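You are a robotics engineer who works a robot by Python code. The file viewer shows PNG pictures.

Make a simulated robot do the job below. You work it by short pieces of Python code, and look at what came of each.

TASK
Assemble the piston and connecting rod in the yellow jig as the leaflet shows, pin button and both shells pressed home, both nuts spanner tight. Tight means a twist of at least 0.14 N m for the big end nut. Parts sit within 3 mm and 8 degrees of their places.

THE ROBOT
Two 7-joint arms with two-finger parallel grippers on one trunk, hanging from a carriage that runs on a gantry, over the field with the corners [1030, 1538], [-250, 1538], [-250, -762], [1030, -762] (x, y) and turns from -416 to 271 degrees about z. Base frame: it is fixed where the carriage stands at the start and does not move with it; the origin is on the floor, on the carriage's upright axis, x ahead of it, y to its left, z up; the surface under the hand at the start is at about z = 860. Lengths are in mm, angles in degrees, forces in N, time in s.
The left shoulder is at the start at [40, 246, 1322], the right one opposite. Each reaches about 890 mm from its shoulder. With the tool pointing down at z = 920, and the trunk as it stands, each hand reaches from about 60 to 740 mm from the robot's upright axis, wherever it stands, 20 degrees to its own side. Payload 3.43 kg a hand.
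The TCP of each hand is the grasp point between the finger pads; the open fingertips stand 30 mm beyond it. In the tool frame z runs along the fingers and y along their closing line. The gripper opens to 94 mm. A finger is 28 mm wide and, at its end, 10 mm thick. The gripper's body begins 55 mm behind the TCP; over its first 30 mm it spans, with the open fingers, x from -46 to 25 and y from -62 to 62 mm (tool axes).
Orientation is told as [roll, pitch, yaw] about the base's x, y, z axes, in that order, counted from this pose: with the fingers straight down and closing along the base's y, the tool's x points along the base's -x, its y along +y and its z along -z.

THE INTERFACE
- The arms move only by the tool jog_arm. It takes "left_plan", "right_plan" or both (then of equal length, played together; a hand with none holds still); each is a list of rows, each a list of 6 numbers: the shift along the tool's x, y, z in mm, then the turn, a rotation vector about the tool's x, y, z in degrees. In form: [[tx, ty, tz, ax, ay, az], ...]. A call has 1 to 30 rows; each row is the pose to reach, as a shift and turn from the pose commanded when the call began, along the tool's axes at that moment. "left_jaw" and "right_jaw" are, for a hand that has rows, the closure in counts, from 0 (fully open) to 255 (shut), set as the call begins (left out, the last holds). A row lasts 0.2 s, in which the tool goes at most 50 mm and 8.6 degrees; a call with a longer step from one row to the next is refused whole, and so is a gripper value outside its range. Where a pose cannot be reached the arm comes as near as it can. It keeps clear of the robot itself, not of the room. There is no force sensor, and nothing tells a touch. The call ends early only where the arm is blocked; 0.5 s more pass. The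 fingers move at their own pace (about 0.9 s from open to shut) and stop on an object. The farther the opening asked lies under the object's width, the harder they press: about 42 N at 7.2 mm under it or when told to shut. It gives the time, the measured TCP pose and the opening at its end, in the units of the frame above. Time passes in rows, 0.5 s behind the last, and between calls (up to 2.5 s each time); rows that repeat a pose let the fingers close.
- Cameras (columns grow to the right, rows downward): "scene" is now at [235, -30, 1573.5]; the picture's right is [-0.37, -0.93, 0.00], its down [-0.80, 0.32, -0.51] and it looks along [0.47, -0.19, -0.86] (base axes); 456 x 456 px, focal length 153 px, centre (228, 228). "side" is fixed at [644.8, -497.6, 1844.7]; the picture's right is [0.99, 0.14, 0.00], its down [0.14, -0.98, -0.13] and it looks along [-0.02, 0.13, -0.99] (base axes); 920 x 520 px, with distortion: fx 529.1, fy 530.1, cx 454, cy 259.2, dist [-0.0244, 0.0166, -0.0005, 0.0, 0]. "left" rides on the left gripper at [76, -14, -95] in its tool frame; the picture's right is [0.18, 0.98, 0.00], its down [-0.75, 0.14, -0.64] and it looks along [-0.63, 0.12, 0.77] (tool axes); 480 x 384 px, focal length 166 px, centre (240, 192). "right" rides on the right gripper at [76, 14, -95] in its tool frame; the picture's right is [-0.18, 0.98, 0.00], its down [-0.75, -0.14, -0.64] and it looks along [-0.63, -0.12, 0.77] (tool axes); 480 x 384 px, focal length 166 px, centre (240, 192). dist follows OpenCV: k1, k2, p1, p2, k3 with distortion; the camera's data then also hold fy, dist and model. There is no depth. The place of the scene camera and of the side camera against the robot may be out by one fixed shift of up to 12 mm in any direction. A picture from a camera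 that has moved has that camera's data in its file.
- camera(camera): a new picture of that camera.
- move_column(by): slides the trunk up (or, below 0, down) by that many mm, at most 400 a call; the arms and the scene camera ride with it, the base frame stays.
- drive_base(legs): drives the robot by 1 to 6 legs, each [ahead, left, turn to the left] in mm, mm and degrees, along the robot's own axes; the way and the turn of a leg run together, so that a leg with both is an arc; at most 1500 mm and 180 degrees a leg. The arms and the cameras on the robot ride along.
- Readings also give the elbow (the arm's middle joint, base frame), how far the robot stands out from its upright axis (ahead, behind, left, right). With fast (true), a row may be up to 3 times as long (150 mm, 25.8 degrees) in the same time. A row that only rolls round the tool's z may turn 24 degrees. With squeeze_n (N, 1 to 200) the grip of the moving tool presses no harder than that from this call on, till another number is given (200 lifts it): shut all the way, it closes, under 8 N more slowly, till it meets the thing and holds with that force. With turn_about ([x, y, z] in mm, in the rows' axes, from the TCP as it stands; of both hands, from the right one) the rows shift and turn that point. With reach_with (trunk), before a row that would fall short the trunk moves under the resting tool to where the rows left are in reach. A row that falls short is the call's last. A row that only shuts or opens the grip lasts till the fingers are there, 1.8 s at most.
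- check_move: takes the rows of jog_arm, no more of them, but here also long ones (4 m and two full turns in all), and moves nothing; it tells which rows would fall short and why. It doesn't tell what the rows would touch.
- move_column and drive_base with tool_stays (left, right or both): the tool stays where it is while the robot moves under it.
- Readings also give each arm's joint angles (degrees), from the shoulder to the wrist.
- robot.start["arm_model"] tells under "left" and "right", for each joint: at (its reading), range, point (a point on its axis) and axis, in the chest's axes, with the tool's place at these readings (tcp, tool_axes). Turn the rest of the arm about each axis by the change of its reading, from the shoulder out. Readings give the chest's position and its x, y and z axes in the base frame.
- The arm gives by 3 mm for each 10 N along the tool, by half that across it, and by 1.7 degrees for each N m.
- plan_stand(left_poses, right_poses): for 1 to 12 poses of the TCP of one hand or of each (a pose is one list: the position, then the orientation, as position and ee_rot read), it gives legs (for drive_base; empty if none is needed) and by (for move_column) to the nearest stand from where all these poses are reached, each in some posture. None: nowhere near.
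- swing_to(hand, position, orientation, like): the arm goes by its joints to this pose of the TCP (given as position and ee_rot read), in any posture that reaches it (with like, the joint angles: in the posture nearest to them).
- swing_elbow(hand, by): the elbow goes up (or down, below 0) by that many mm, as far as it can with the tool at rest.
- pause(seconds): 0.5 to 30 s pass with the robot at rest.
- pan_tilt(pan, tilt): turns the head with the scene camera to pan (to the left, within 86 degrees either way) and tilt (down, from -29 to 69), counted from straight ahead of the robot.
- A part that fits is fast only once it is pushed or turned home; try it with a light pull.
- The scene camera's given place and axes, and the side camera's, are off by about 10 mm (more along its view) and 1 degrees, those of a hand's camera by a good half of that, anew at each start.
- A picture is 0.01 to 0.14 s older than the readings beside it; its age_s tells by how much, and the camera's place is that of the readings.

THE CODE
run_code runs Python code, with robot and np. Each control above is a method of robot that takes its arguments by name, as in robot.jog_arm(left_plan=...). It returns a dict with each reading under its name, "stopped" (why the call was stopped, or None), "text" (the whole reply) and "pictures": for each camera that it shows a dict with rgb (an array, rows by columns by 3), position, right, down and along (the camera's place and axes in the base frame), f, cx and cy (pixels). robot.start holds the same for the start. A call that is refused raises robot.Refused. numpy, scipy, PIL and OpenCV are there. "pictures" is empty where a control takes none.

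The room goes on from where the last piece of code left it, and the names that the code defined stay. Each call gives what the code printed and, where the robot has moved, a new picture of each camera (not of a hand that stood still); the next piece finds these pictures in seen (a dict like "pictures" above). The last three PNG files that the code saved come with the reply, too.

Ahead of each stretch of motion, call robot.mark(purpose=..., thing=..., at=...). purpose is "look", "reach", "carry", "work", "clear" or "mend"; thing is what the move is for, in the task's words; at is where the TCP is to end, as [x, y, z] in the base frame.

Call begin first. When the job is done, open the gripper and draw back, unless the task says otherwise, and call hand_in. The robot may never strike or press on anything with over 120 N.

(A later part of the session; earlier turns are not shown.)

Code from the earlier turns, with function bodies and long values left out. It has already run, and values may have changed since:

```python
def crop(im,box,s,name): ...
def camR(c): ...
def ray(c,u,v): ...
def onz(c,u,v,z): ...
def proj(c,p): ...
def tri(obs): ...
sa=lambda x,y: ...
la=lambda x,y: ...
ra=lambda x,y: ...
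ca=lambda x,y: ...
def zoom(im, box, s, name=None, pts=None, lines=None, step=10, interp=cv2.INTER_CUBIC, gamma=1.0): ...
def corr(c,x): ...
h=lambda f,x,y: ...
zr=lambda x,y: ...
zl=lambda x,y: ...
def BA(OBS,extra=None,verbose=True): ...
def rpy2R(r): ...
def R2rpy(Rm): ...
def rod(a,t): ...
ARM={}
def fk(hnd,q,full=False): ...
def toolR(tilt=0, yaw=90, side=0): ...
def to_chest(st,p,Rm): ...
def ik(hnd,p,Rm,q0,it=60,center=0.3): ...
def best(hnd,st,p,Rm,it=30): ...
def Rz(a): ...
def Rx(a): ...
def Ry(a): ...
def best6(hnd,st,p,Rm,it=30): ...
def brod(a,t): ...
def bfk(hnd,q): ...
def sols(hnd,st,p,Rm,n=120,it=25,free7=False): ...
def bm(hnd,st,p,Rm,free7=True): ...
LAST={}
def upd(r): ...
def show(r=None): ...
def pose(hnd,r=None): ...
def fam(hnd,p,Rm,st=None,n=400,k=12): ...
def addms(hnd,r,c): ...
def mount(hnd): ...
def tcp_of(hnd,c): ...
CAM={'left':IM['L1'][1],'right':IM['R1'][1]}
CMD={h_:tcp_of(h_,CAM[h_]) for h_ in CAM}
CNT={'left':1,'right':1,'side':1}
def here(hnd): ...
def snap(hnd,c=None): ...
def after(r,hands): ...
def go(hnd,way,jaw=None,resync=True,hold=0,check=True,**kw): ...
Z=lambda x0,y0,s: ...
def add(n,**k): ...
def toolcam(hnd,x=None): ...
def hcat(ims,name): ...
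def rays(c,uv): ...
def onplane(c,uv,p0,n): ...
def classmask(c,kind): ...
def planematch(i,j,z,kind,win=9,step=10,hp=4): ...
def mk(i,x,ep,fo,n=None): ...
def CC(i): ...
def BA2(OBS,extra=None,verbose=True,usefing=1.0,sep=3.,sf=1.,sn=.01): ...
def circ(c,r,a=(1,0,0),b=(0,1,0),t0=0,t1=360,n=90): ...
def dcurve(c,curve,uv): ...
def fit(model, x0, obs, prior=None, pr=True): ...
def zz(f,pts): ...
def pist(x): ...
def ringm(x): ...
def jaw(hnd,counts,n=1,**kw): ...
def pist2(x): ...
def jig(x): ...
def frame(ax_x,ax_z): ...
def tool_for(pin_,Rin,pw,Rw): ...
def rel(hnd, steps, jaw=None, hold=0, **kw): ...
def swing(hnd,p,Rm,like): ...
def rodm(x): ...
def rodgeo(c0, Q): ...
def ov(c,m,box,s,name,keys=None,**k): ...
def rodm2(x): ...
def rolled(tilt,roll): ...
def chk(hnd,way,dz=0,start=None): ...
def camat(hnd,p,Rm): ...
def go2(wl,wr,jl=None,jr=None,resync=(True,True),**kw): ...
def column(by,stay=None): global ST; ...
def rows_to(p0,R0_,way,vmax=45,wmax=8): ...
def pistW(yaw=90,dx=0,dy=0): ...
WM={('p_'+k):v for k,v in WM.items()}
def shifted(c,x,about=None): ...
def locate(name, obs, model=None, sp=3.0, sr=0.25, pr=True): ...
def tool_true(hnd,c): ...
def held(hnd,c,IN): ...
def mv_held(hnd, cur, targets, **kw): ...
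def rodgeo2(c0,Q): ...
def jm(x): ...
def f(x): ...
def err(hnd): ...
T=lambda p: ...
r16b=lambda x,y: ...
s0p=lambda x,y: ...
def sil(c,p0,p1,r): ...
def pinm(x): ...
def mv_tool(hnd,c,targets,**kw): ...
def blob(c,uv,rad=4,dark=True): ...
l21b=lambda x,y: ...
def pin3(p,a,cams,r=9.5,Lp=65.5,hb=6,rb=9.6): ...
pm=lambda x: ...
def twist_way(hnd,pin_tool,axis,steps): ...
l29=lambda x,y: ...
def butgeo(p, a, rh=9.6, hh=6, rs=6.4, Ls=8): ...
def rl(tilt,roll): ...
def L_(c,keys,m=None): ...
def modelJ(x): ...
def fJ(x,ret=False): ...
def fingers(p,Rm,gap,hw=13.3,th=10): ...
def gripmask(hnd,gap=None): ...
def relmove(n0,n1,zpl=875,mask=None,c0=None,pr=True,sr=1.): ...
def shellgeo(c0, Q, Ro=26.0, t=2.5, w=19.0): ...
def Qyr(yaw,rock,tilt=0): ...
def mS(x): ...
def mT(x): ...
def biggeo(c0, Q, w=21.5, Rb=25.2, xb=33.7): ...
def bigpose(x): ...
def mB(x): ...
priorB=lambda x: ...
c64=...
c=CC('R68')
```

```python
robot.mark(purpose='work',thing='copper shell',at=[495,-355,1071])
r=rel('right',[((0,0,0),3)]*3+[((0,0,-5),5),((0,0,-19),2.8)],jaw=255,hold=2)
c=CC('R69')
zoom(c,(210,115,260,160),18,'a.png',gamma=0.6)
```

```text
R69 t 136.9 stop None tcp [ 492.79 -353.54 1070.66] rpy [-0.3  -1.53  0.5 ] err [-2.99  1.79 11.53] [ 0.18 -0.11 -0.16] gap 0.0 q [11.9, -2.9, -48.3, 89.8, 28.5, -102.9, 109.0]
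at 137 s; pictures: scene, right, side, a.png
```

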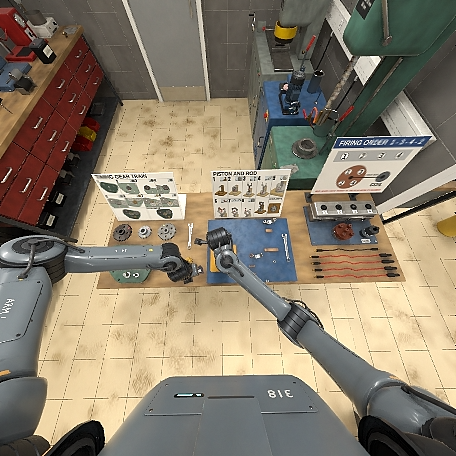

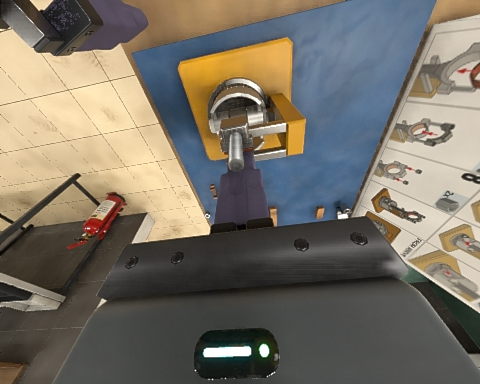

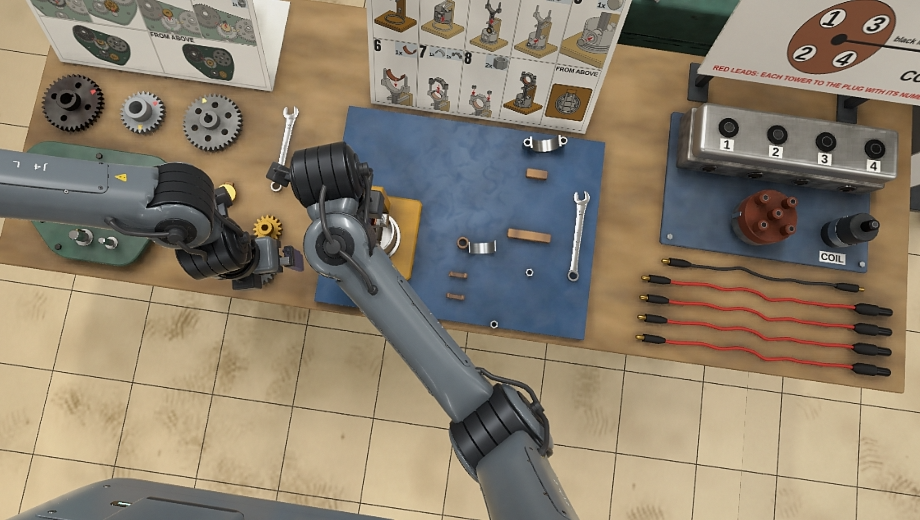

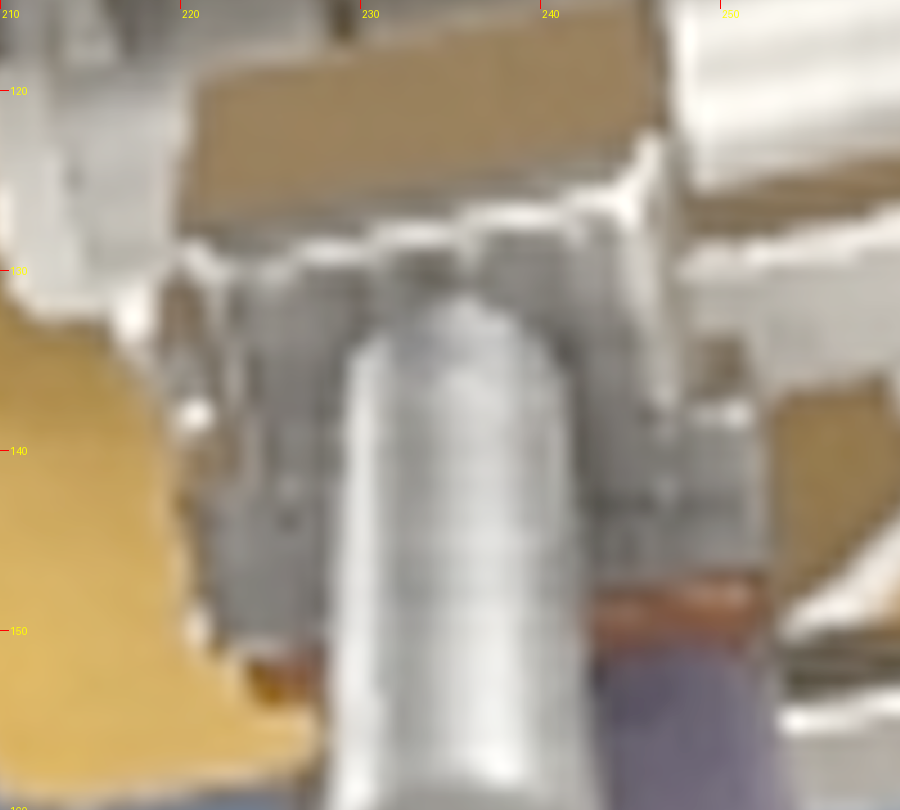

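```python
r=rel('right',[((0,0,16),8)])
r=rel('right',[((0,0,0),3)]*3+[((0,0,-6.5),4)],jaw=186)
c=CC('R71')
zoom(c,(210,118,260,163),18,'a.png',gamma=0.6)
zoom(c,(228,190,268,220),22,'b.png',gamma=1.2)
```

```text
R70 t 137.8 stop None tcp [ 495.68 -356.42 1075.46] rpy [-0.44 -1.72  0.39] err [-0.1  -1.09  0.33] [ 0.04 -0.31 -0.27] gap 0.0 q [12.1, -2.3, -48.7, 91.0, 28.7, -104.0, 109.3]
R71 t 139.7 stop None tcp [ 494.32 -355.01 1069.06] rpy [-0.45 -1.73  0.42] err [-1.46  0.31  0.44] [ 0.03 -0.32 -0.25] gap 24.9 q [11.7, -2.7, -48.3, 89.9, 28.6, -102.8, 108.9]
at 140 s; pictures: scene, right, side, a.png, b.png
```

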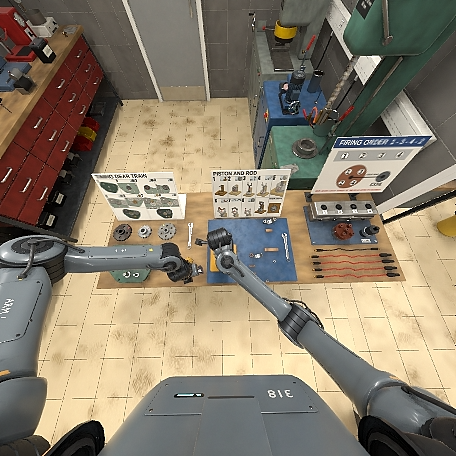

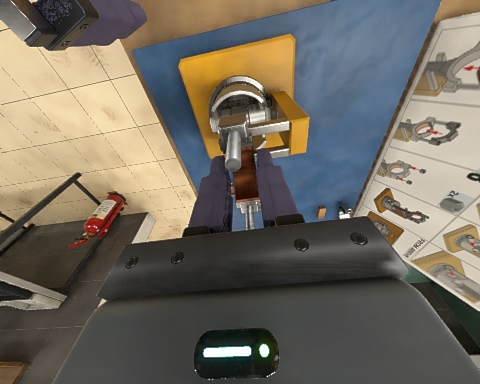

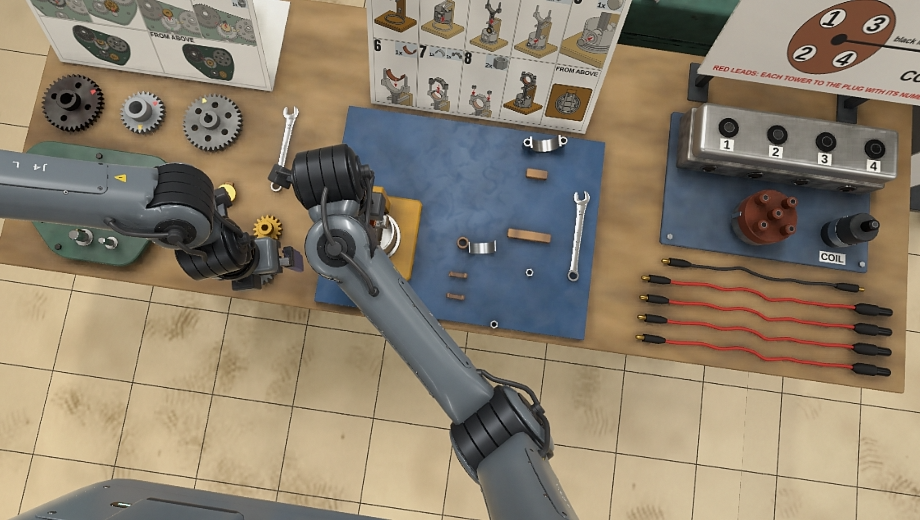

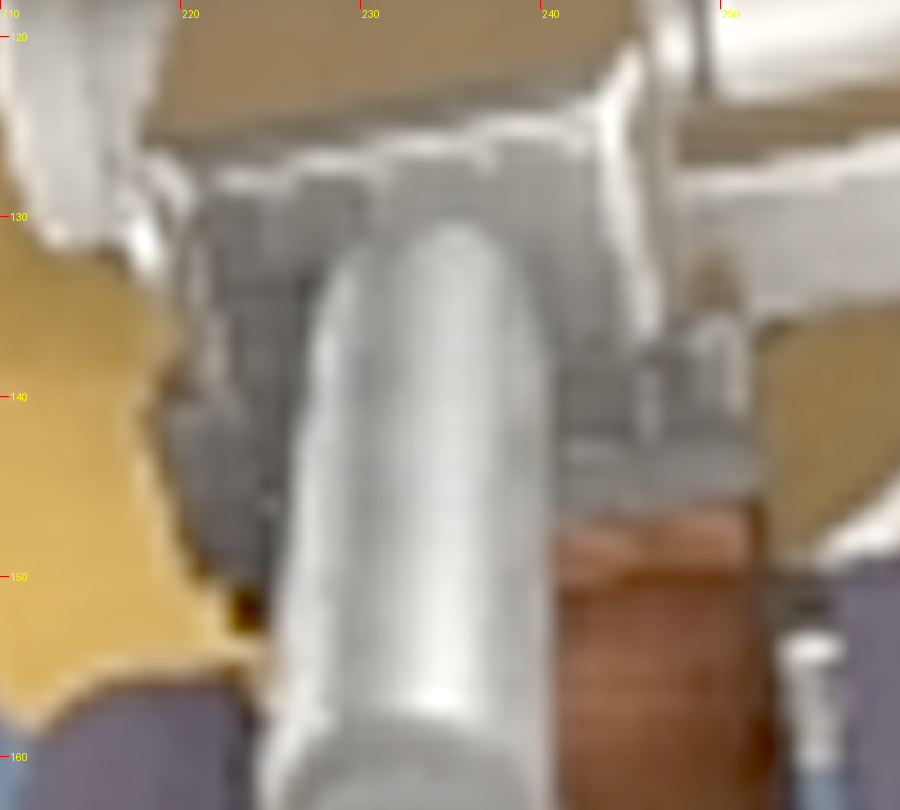

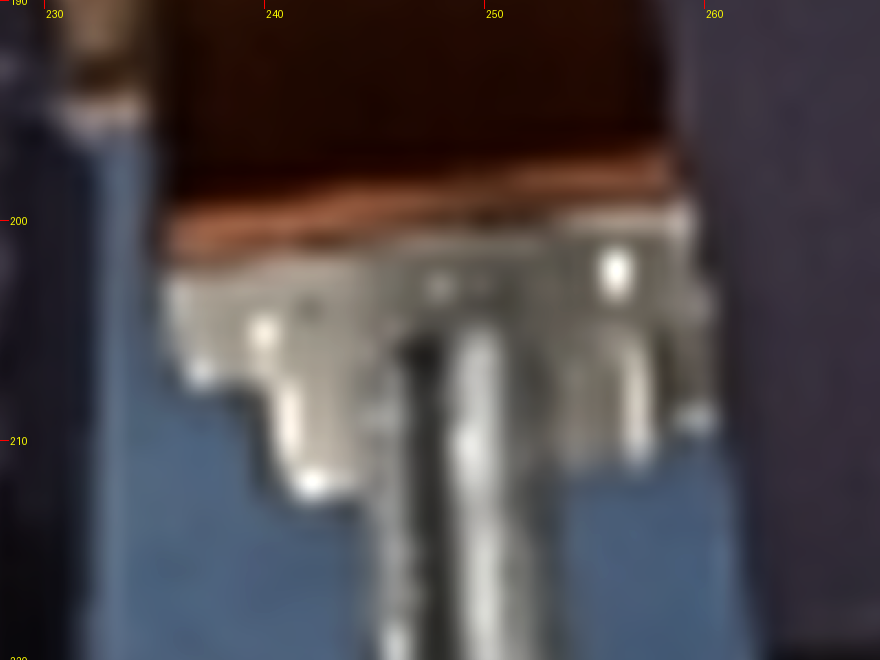

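```python
r=rel('right',[((-2,0.2,0.3),3)]+[((-2,0.2,0.3),3)]*4,jaw=255)
n0='R%d'%CNT['right']
if r['right_finger_gap']<20.5:
    r=rel('right',[((0,0,4),2)],hold=1)
n1='R%d'%CNT['right']
hcat([zoom(CC(n0),(200,100,300,220),7,None,gamma=0.8),zoom(CC(n1),(200,100,300,220),7,None,gamma=0.8)],'a.png')
```

```text
R72 t 140.8 stop None tcp [ 493.88 -355.25 1068.48] rpy [-0.3  -1.76  0.42] err [ 0.1  -0.12 -0.45] [ 0.19 -0.35 -0.24] gap 21.4 q [11.8, -2.8, -48.4, 89.7, 28.7, -102.8, 109.0]
at 141 s; pictures: scene, right, side, a.png
```

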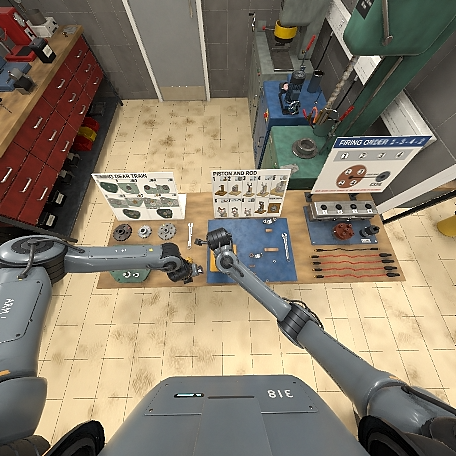

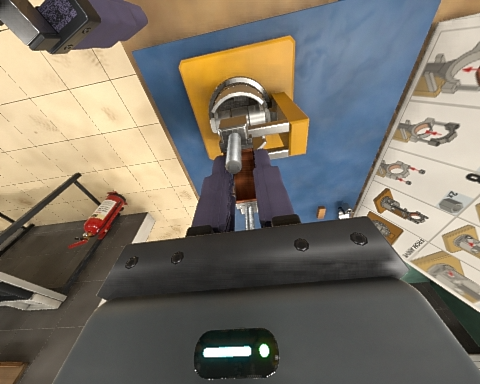

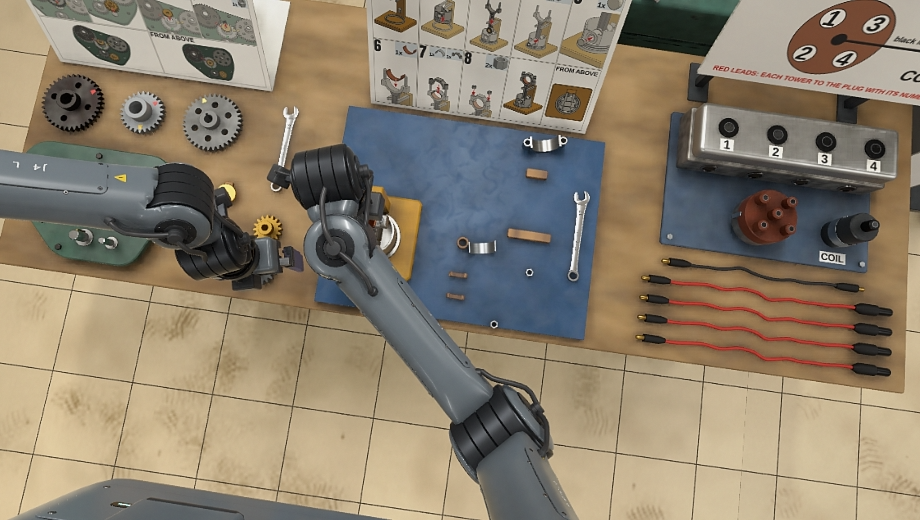

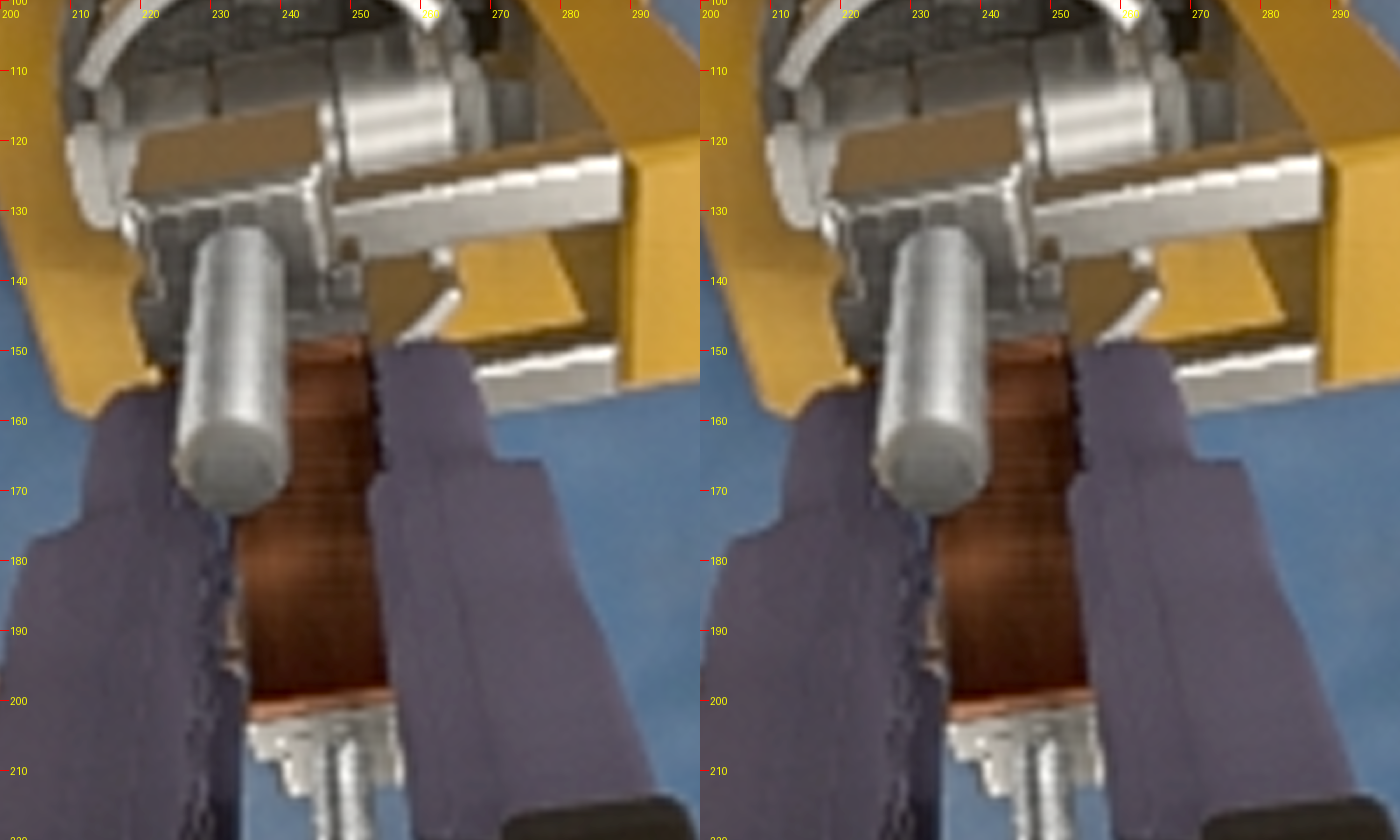

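```python
r=rel('right',[((0,0,0),3)]*2+[((-0.3,0,1.4),3)],jaw=188)
r=jaw('right',255)
n0='R%d'%CNT['right']
if r['right_finger_gap']<20.5:
    r=rel('right',[((0,0,4),2)],hold=1)
n1='R%d'%CNT['right']
hcat([zoom(CC(n0),(200,100,300,220),7,None,gamma=0.8),zoom(CC(n1),(200,100,300,220),7,None,gamma=0.8)],'a.png')
```

```text
R73 t 141.9 stop None tcp [ 492.87 -355.27 1069.1 ] rpy [-0.41 -1.68  0.46] err [-0.61 -0.15 -1.23] [ 0.08 -0.26 -0.2 ] gap 24.7 q [12.0, -2.8, -48.6, 89.9, 28.7, -103.0, 109.1]
R74 t 142.7 stop None tcp [ 492.93 -355.1  1069.07] rpy [-0.39 -1.66  0.43] err [-0.54  0.02 -1.26] [ 0.09 -0.24 -0.23] gap 18.9 q [11.9, -2.8, -48.5, 89.9, 28.7, -103.0, 109.1]
R75 t 143.5 stop None tcp [ 491.88 -354.97 1074.66] rpy [-0.33 -1.67  0.44] err [-1.6   0.15  0.33] [ 0.15 -0.25 -0.22] gap 0.0 q [12.3, -2.8, -48.8, 90.3, 28.7, -103.7, 109.3]
at 144 s; pictures: scene, right, side, a.png
```

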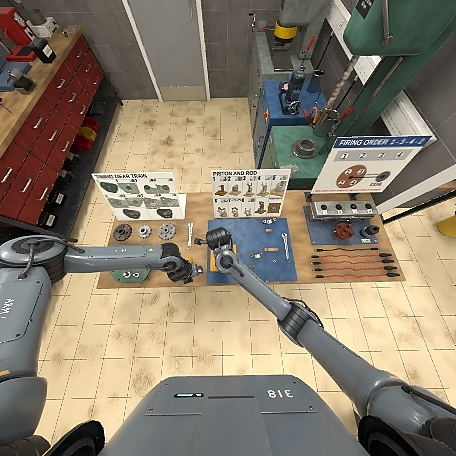

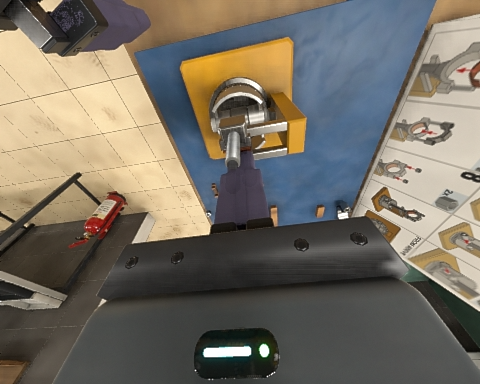

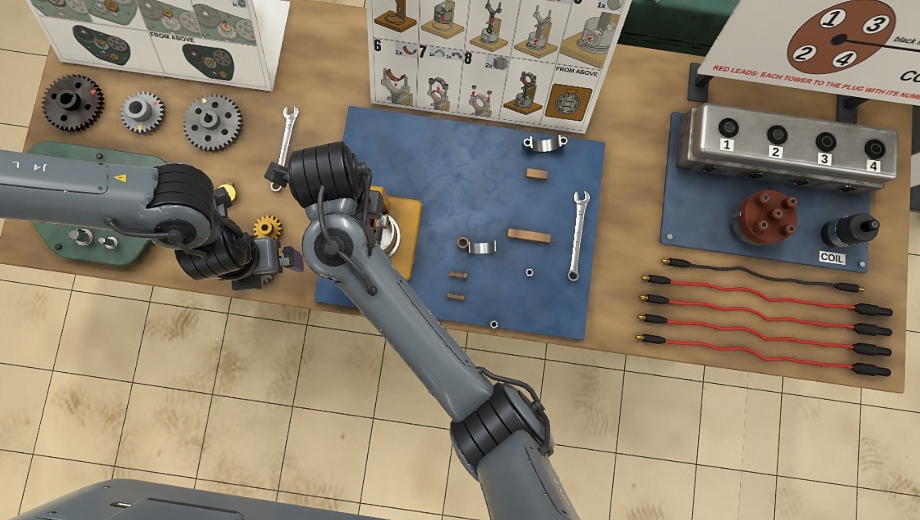

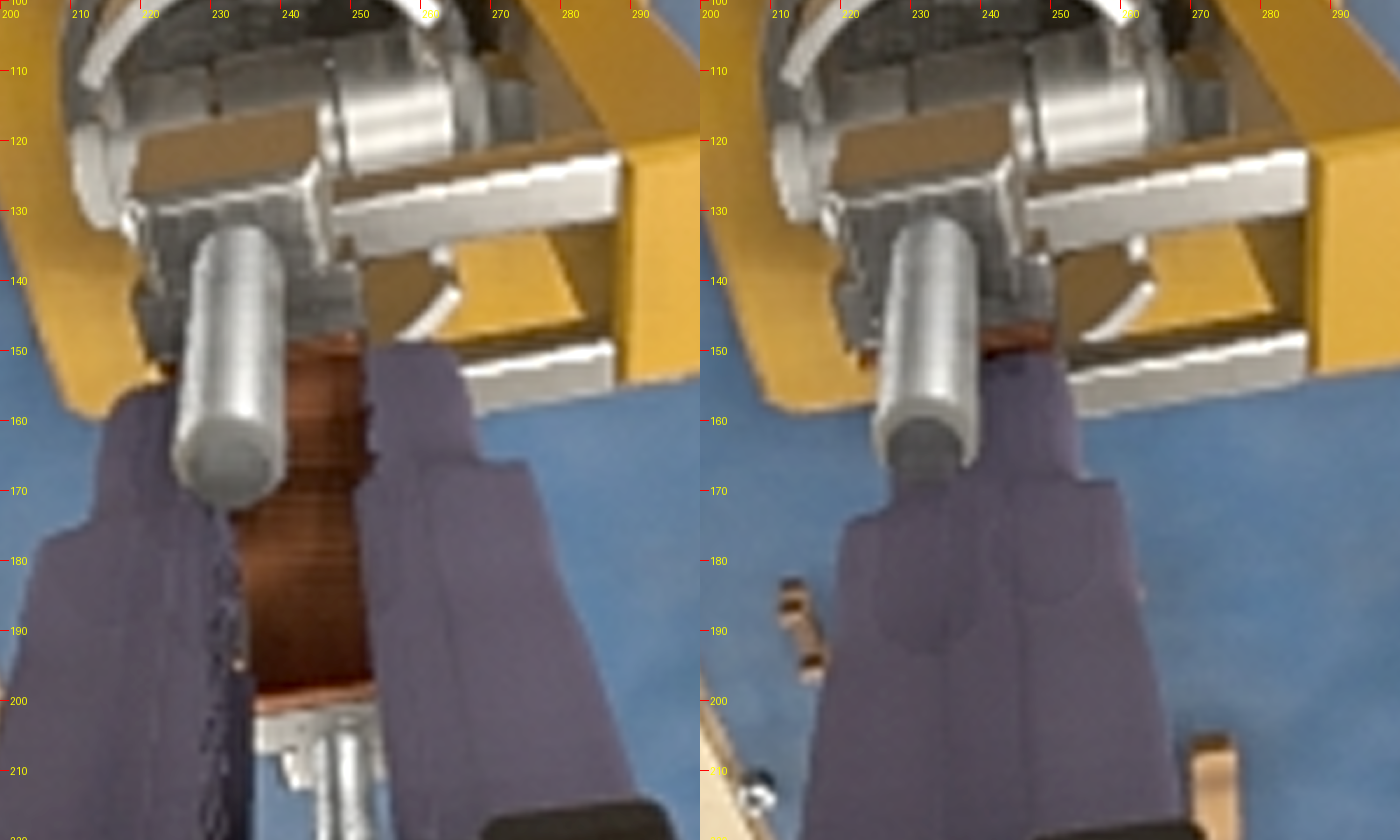

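```python
print(ARM['right']['rng'], ARM['left']['rng'])
capC=np.array([780,-136.2,904.2]); capyaw=11.7
def upR(e,camtop):
    z=np.array([0,np.cos(np.radians(e)),np.sin(np.radians(e))]); x=np.array([0,-z[2],z[1]])*(1 if camtop else -1)
    return np.c_[x,np.cross(z,x),z]
poses={'sil':(np.array([691,-345,902.]),toolR(0,6)),'press':(capC+[0,0,12],toolR(0,11.7)),'press_hi':(capC+[0,0,60],toolR(0,11.7))}
Rk=toolR(55,101.7); poses['pick55']=(capC-[0,0,8]-22*Rk[:,2],Rk)
Rk=toolR(-60,281.7); poses['pick60t']=(capC-[0,0,8]-22*Rk[:,2],Rk)
for e,ct in((35,True),(30,False),(0,True)):
    Rk=upR(e,ct)
    for dz in (10,55): poses['put%d_%d'%(e,dz)]=(np.array([495,-355,1056+dz])-22*Rk[:,2],Rk)
print(list(poses))
for x in (518,400,650):
  for y in (-744,-650):
    for z in (1550,1450,1350,1250):
        st=(x,y,89.5,z); print(st,[bm('right',st,*v) for v in poses.values()])
```

```text
[[ -66.  170.]
 [ -23.  147.]
 [-147.  147.]
 [   2.  144.]
 [ -84.   84.]
 [-115.  115.]
 [-172.  172.]] [[ -66.  170.]
 [ -23.  147.]
 [-147.  147.]
 [   2.  144.]
 [ -84.   84.]
 [-115.  115.]
 [-172.  172.]]
['sil', 'press', 'press_hi', 'pick55', 'pick60t', 'put35_10', 'put35_55', 'put30_10', 'put30_55', 'put0_10', 'put0_55']
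(518, -744, 89.5, 1550) [(36, -141), None, (25, 84), (44, 41), (40, -148), (5, 121), (8, 82), (6, -75), (6, 0), (20, -166), (22, -175)]
(518, -744, 89.5, 1450) [(26, -129), (32, 124), (29, 123), (65, 69), (64, -112), (11, -160), (18, -167), (15, 17), (19, 4), (23, 175), (24, 167)]
(518, -744, 89.5, 1350) [(24, -114), (23, -153), (18, -153), (50, 33), (50, -103), (23, -179), (24, 171), (24, -2), (26, -9), (21, 159), (21, 150)]
(518, -744, 89.5, 1250) [(17, -104), (14, -151), (16, -145), (38, 30), (37, -151), (27, 165), (26, 157), (27, -17), (25, -23), (16, 140), (12, 132)]
(518, -650, 89.5, 1550) [(39, 147), (36, 130), (33, 127), (59, 58), (56, -125), (9, 103), (9, 83), (9, -91), (8, -5), (20, -171), (23, -179)]
(518, -650, 89.5, 1450) [(28, -120), (29, -149), (27, -145), (53, 67), (55, -121), (13, -168), (20, -173), (17, 14), (22, 2), (25, 170), (25, 162)]
(518, -650, 89.5, 1350) [(21, -104), (24, -140), (23, -138), (34, 17), (36, -111), (25, 174), (28, 166), (26, -7), (28, -16), (24, 154), (18, 147)]
(518, -650, 89.5, 1250) [(9, -94), (20, -135), (18, -134), (22, 22), (22, -162), (28, 157), (22, 152), (25, -25), (20, -30), (11, 136), (7, 128)]
(400, -744, 89.5, 1550) [(40, -154), None, None, (32, 49), (26, -138), (17, 105), (17, -153), (14, 14), (22, 27), (30, -172), (34, -175)]
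(400, -744, 89.5, 1450) [(32, -142), (34, 86), (32, 108), (66, 58), (65, -127), (26, -160), (30, -170), (29, 14), (32, 7), (32, 179), (25, 175)]
(400, -744, 89.5, 1350) [(25, -132), (23, -166), (17, -69), (57, 41), (57, -142), (35, -176), (31, 178), (35, 0), (28, -2), (16, 168), (9, 160)]
(400, -744, 89.5, 1250) [(18, -125), (14, -66), (16, -162), (44, 57), (44, -133), (22, 174), (15, 168), (19, -7), (12, -13), (1, 148), None]
(400, -650, 89.5, 1550) [(44, -154), (39, 105), (38, 110), (58, 39), (54, -142), (18, 109), (18, -162), (15, 6), (22, 22), (33, -171), (31, -176)]
(400, -650, 89.5, 1450) [(32, -140), (31, -163), (28, -159), (59, 73), (61, -116), (27, -163), (32, -172), (29, 13), (33, 4), (27, 175), (20, 172)]
(400, -650, 89.5, 1350) [(20, -128), (23, -158), (19, -156), (42, 25), (43, -155), (32, 177), (25, 174), (30, -1), (22, -6), (11, 164), (3, 155)]
(400, -650, 89.5, 1250) [(8, -118), (19, -152), (14, -152), (29, 43), (29, -141), (15, 168), (8, 161), (13, -13), (5, -21), None, None]
(650, -744, 89.5, 1550) [(30, -177), None, (8, 93), (37, 76), (34, -109), None, None, None, None, None, (1, -158)]
(650, -744, 89.5, 1450) [(26, -113), (22, 138), (23, -149), (52, 71), (51, -112), None, None, None, None, (5, -174), (6, 175)]
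(650, -744, 89.5, 1350) [(24, -100), (23, -142), (20, -140), (50, 79), (51, -109), (0, -177), (5, -176), (3, 9), (6, 0), (6, 165), (5, 158)]
(650, -744, 89.5, 1250) [(19, -88), (17, -133), (18, -133), (37, 87), (37, -86), (7, 173), (8, 166), (8, -11), (8, -17), (2, 149), None]
(650, -650, 89.5, 1550) [(34, 170), (29, 166), (29, -147), (47, 64), (45, -117), None, None, None, None, None, (2, -166)]
(650, -650, 89.5, 1450) [(25, -101), (28, -137), (26, -132), (54, 46), (54, -140), None, None, None, (0, -16), (6, 179), (7, 170)]
(650, -650, 89.5, 1350) [(23, -85), (22, -125), (15, -119), (36, 72), (37, -122), (4, 170), (7, 173), (5, 0), (8, -7), (7, 158), (6, 153)]
(650, -650, 89.5, 1250) [(19, -74), (20, -122), (19, -117), (21, 26), (22, -105), (10, 164), (10, 155), (9, -18), (9, -27), (3, 144), (0, 135)]
at 144 s; pictures: none, as the robot has not moved
```

```python
pl,Rl=here('left'); print(pl,LAST['left_joint angles'] if 'left_joint angles' in LAST else LAST.keys())
for z in (1470,1430,1390):
    print(z); fam('left',pl,Rl,st=(518,-744,89.5,z),k=6)
print(chk('left',[(pl+[0,0,160],Rl)]))
print(chk('left',[(pl+[0,0,120],Rl)]))
zoom(CC('R35'),(280,150,360,215),11,'a.png',gamma=.9)
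zoom(CC('R75'),(300,180,380,240),11,'b.png',gamma=.9)
```

```text
[ 339.92 -443.5   994.71] [65.9, 36.4, -119.7, 107.0, -51.3, -30.8, -9.3]
1470
[  96   22 -147  122  -38  -20   12] 0 elbow [ 163 -380 1479]
[  84   34 -129  121  -54  -25    6] 17 elbow [ 103 -411 1422]
[ 57  44 -94 118 -76 -34  -3] 7 elbow [  62 -478 1324]
[   7   32  -60  118   84 -112  175] -2 elbow [ 115 -647 1173]
[ -15   16  -27  122   32 -103 -165] 7 elbow [ 191 -762 1145]
[ -16  -23   16  119  -69 -108 -119] 0 elbow [ 396 -759 1158]
1430
[ 103   22 -147  127  -39  -17   16] 0 elbow [ 162 -384 1478]
[  82   40 -119  126  -65  -24    8] 18 elbow [  79 -427 1378]
[ 59  45 -89 124 -84 -31   3] 0 elbow [  59 -475 1293]
[  -5   27  -40  127   51 -111 -168] 3 elbow [ 135 -706 1119]
[ -20    0   -9  128   -9 -108 -147] 6 elbow [ 274 -790 1101]
[ -18  -23   12  127  -54 -112 -131] 0 elbow [ 398 -769 1121]
1390
[ 111   22 -147  132  -40  -14   19] 0 elbow [ 162 -393 1480]
[ 104   31 -137  132  -51  -16   16] 9 elbow [ 121 -401 1440]
[  88   41 -117  131  -69  -20   13] 13 elbow [  75 -425 1367]
[  74   44 -100  130  -81  -23   11] 3 elbow [  60 -447 1312]
[ 70  45 -95 130 -84 -24  10] 0 elbow [  58 -455 1295]
[ 69  45 -95 130 -84 -24  10] 0 elbow [  58 -455 1295]
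(1, 'every row is in reach')
(1, 'every row is in reach')
at 144 s; pictures: scene, side, a.png, b.png
```

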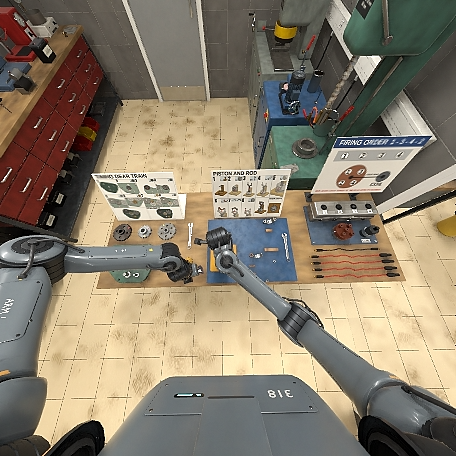

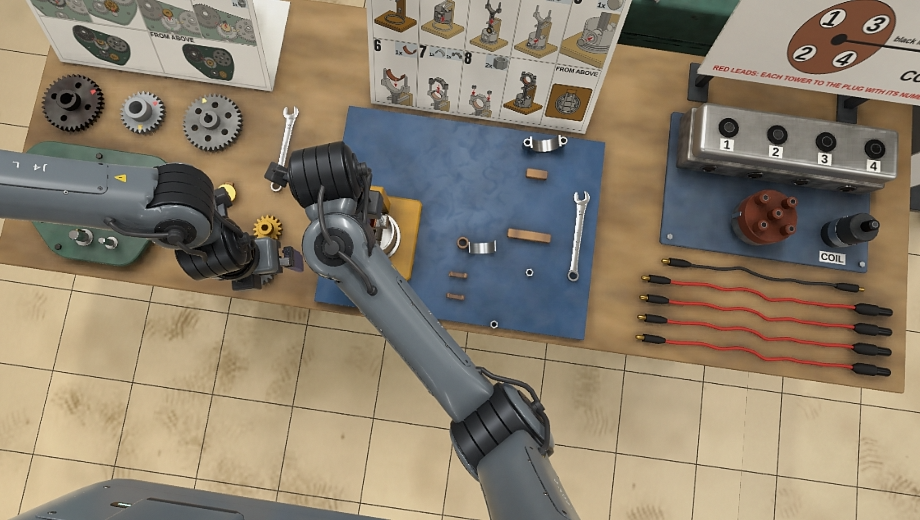

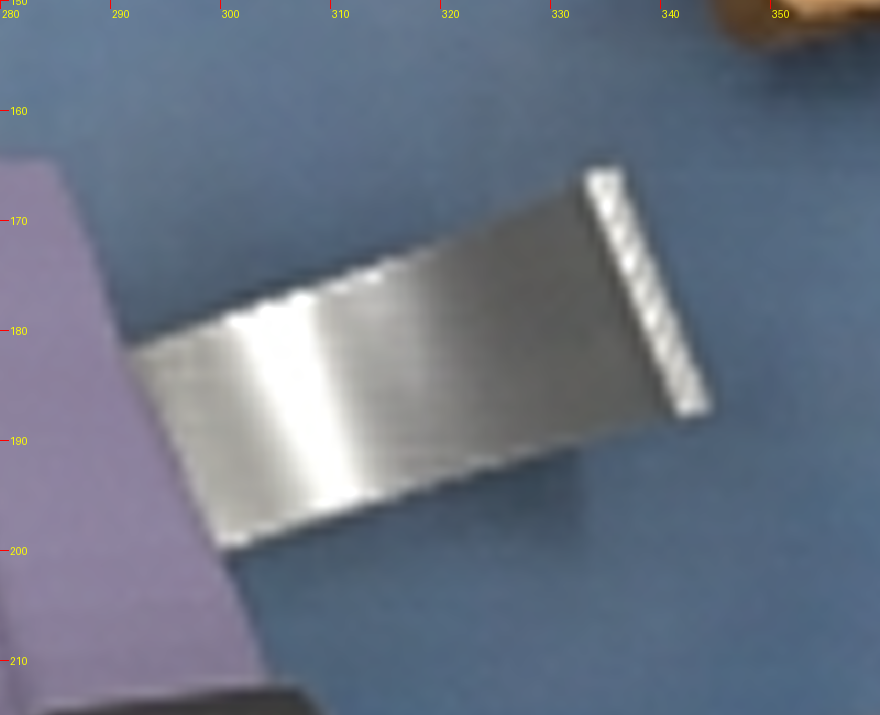

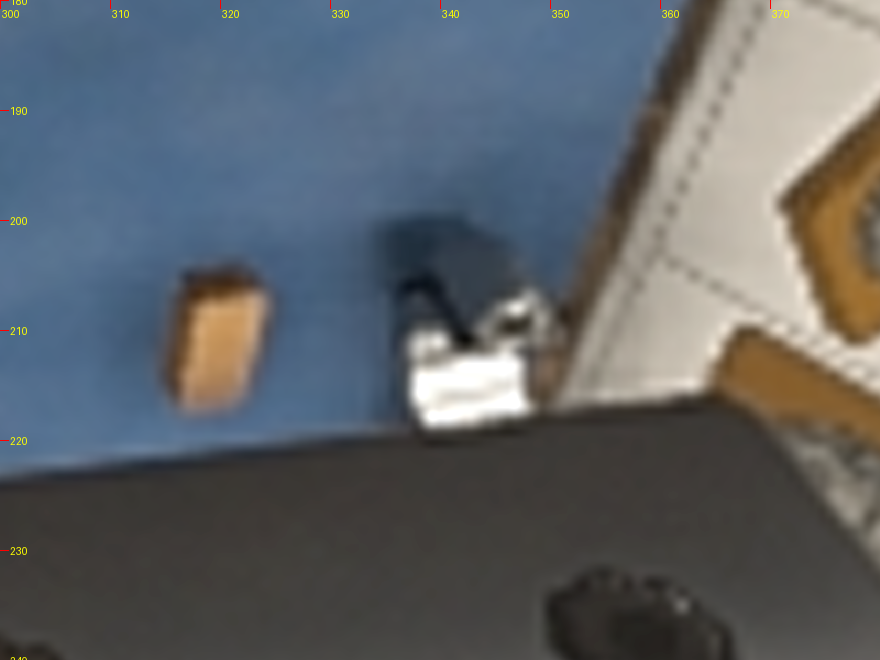

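```python
pa,Ra=CMD['right']
robot.mark(purpose='clear',thing='copper shell',at=[495,-355,1135])
r=go('right',[(pa+[0,0,25],Ra,25),(np.array([497,-355,1133]),toolR(0,0),35)],jaw=176,resync=False)
zoom(CAM['right'],(205,100,275,190),10,'a.png',gamma=.9)
SVc=np.array([691.9,-345.0,894.2]); Rs=toolR(0,6)
robot.mark(purpose='reach',thing='silver shell',at=[692,-345,902])
r=go('right',[(np.array([590,-352,1133]),toolR(0,3),48),(np.array([691.9,-345,1094]),Rs,40)],resync=False)
r=column(-160,'left')
c=CC('R%d'%CNT['right']); sv=shellgeo(SVc,Qyr(6,0),25,2.7,19.8)
ov(c,sv,(190,120,300,230),8,'b.png',gamma=.8)
```

```text
R76 t 144.5 stop None tcp [ 496.33 -354.75 1134.79] rpy [-0.21 -0.24 -0.04] err [-0.67  0.25  1.79] [-0.21 -0.24 -0.04] gap 29.0 q [15.0, -0.9, -49.4, 99.1, 29.3, -112.6, 110.8]
R77 t 146.0 stop None tcp [ 690.63 -346.23 1096.82] rpy [-0.13  0.08  5.68] err [-1.27 -1.23  2.82] [-0.13  0.07 -0.32] gap 29.0 q [0.7, 9.0, -23.9, 109.0, 28.7, -108.2, 80.4]
L46 t 149.0 stop None tcp [ 338.43 -443.72  994.49] rpy [  0.     0.21 -74.66] err [ 0.43  1.28 -0.51] [0.21 0.05 0.34] gap 93.7 q [83.4, 42.3, -112.0, 130.5, -72.5, -21.0, 11.7]
R78 t 149.0 stop None tcp [ 692.36 -344.33  937.89] rpy [-0.06 -0.06  5.66] err [0.46 0.67 3.89] [-0.05 -0.07 -0.34] gap 29.0 q [0.7, 9.0, -23.8, 109.2, 28.1, -108.4, 81.0]
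at 149 s; pictures: scene, right, side, a.png, b.png
```

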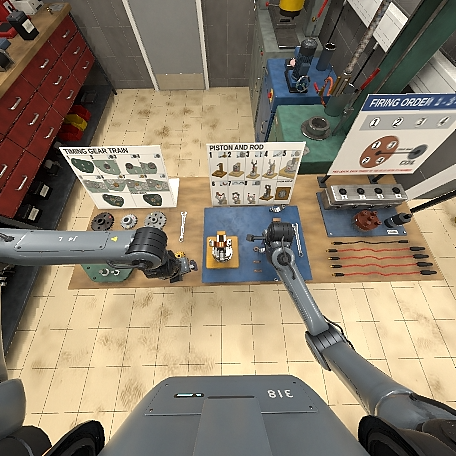

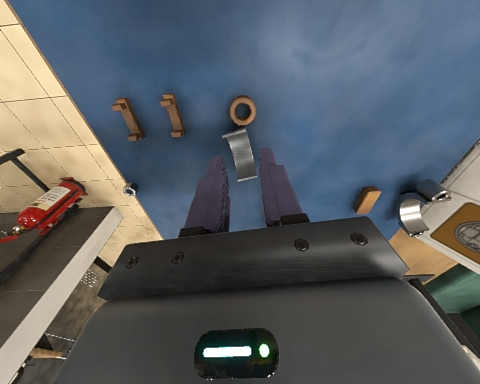

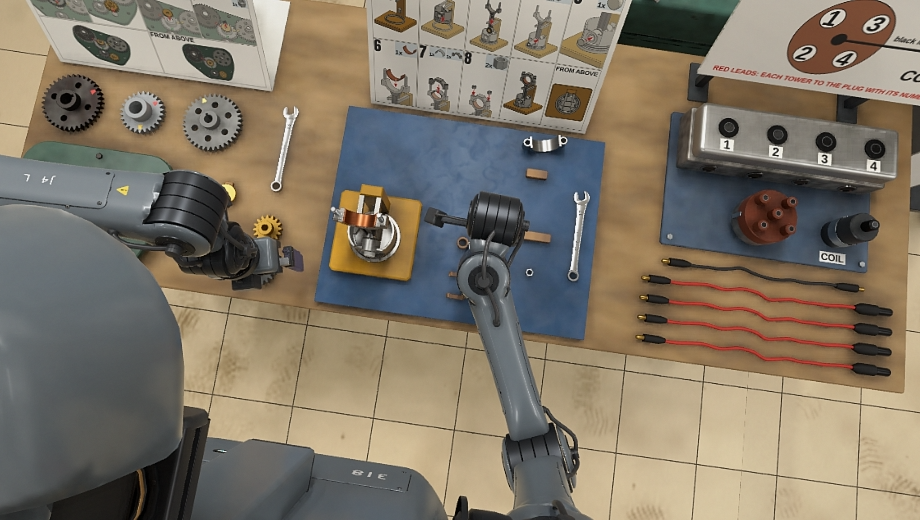

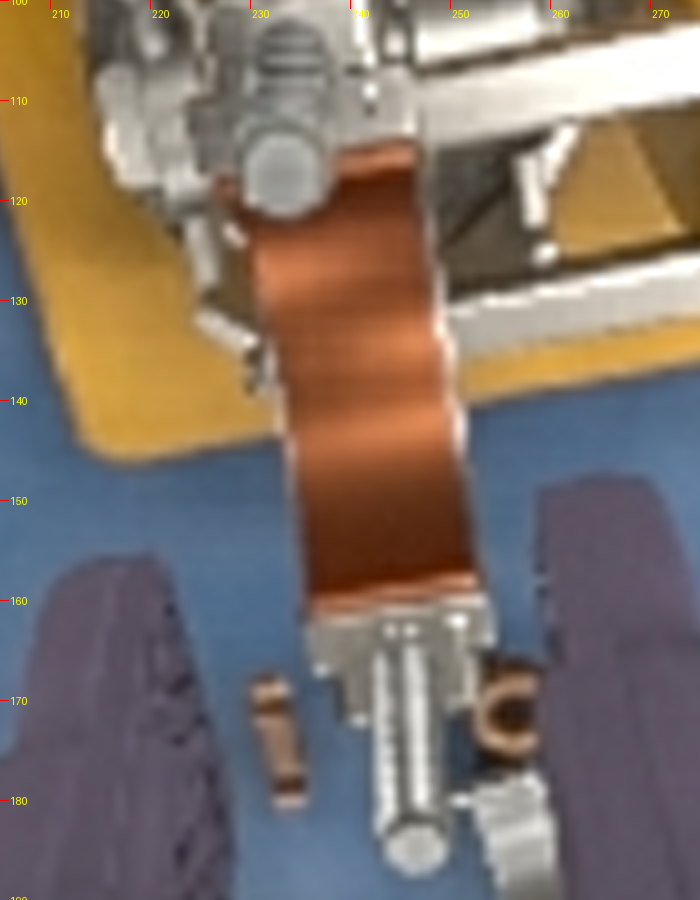

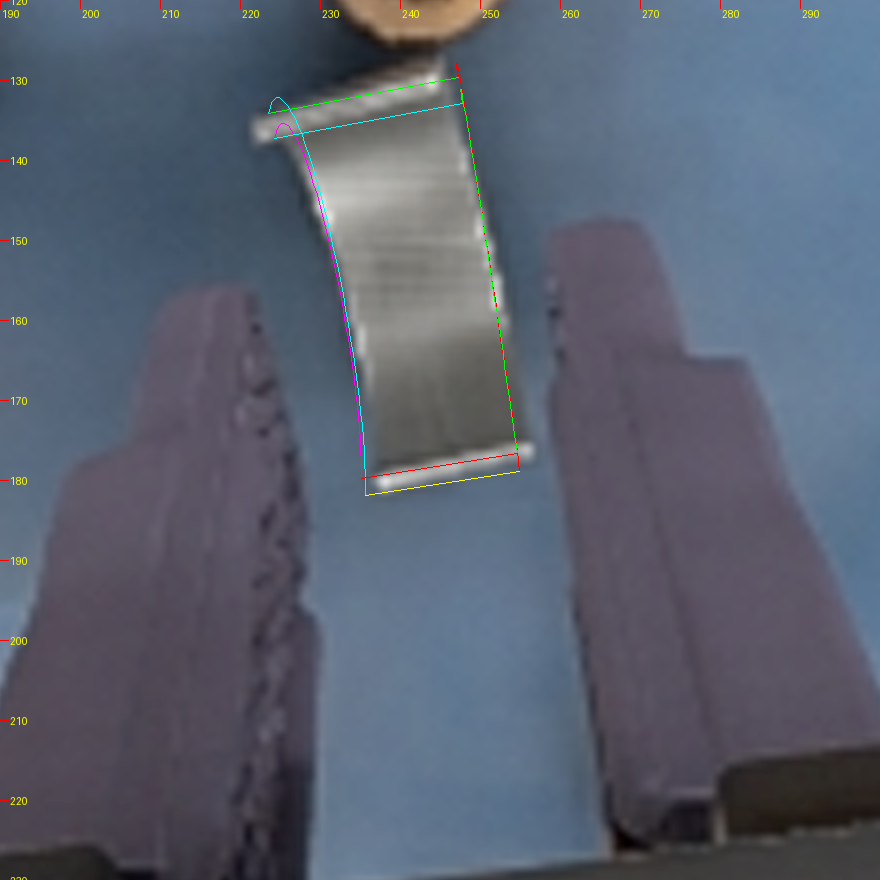

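```python
c=CC('R78'); WM['matB']=np.array([WM['matBL'].ravel(),WM['matBR'].ravel()])
kk=['nut1','ring','capL','capR']
zoom(c,(0,60,270,240),3.6,'a.png',gamma=.8,pts=[proj(c,np.atleast_2d(WM[k]))[0] for k in kk],lines=[proj(c,np.linspace([560,-485,869.2],[899,-485,869.2],20))])
zoom(c,(345,130,480,250),7.5,'b.png',gamma=.8,pts=[proj(c,np.atleast_2d(WM[k]))[0] for k in kk],lines=[proj(c,np.linspace([650,-108,869.2],[899,-107.6,869.2],20))])
```

```text
at 149 s; pictures: a.png, b.png
```

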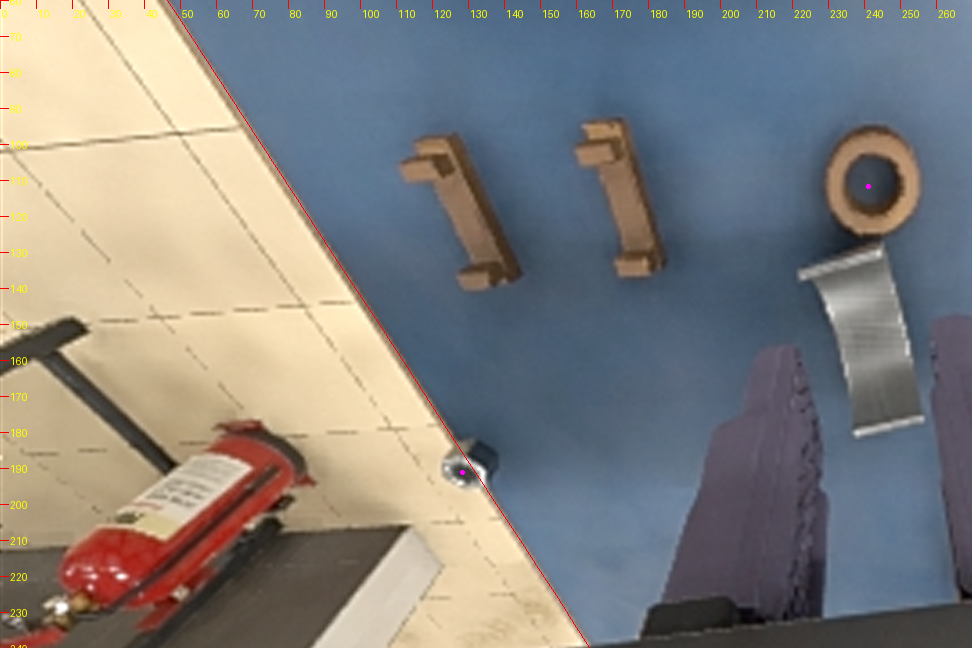

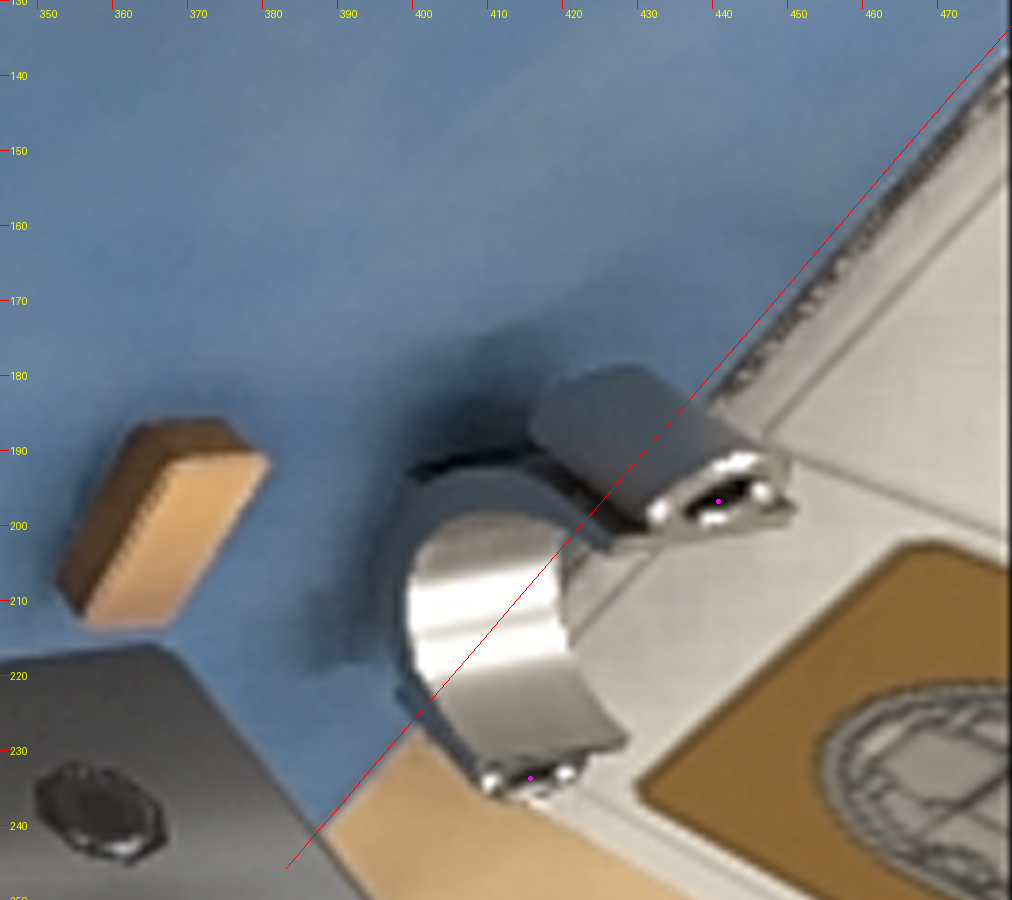

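```python
za=Z(0,60,3.6); zb=Z(345,130,7.5); zs=Z(190,120,8)
WM['matF2']=np.linspace([560,-485.1,869.2],[899,-485,869.2],20); WM['matB2']=np.linspace([650,-108,869.2],[899,-107.6,869.2],20)
c78=locate('R78',[('ring',[za(872,181)]),('nut1',[za(461,470)]),('matF2',zz(za,[(168,0),(360,300),(588,645)])),('capL',[zb(718,497)]),('capR',[zb(530,775)]),('matB2',zz(zb,[(370,775),(325,826)]))],sr=.35)
def mS2(x): return shellgeo(np.array([x[0],x[1],894.2]),Qyr(x[2],x[3]),25,2.6,19.8)
obs=[(c78,'Bp',[zs(443,80)]),(c78,'Bm',[zs(254,131)]),(c78,'Ap',[zs(534,449)]),(c78,'Am',[zs(376,485)]),(c78,'mi',zz(zs,[(318,210),(358,330)])),(c78,'pi',zz(zs,[(465,165),(500,300)]))]
xs2=fit(mS2,[692,-345,9,0],obs,prior=lambda x:[x[3]/1.])
print(tool_true('right',c78)[0])
ov(c78,mS2(xs2),(190,120,300,230),8,'b.png',gamma=.8)
```

```text
R78 shift [ 1.08 -0.92 -0.07  0.12  0.04  0.17] sd [0.44 0.71 0.44 0.12 0.17 0.09] rms [0.26, 0.11, 0.43, 0.27, 0.15, 0.53]
x [ 692.13 -345.5    10.63    0.26] sd [0.17 0.17 0.47 0.67] rms [0.3, 0.07, 0.25, 0.15, 0.37, 0.5]
[ 693.38 -344.84  937.77]
at 149 s; pictures: b.png
```

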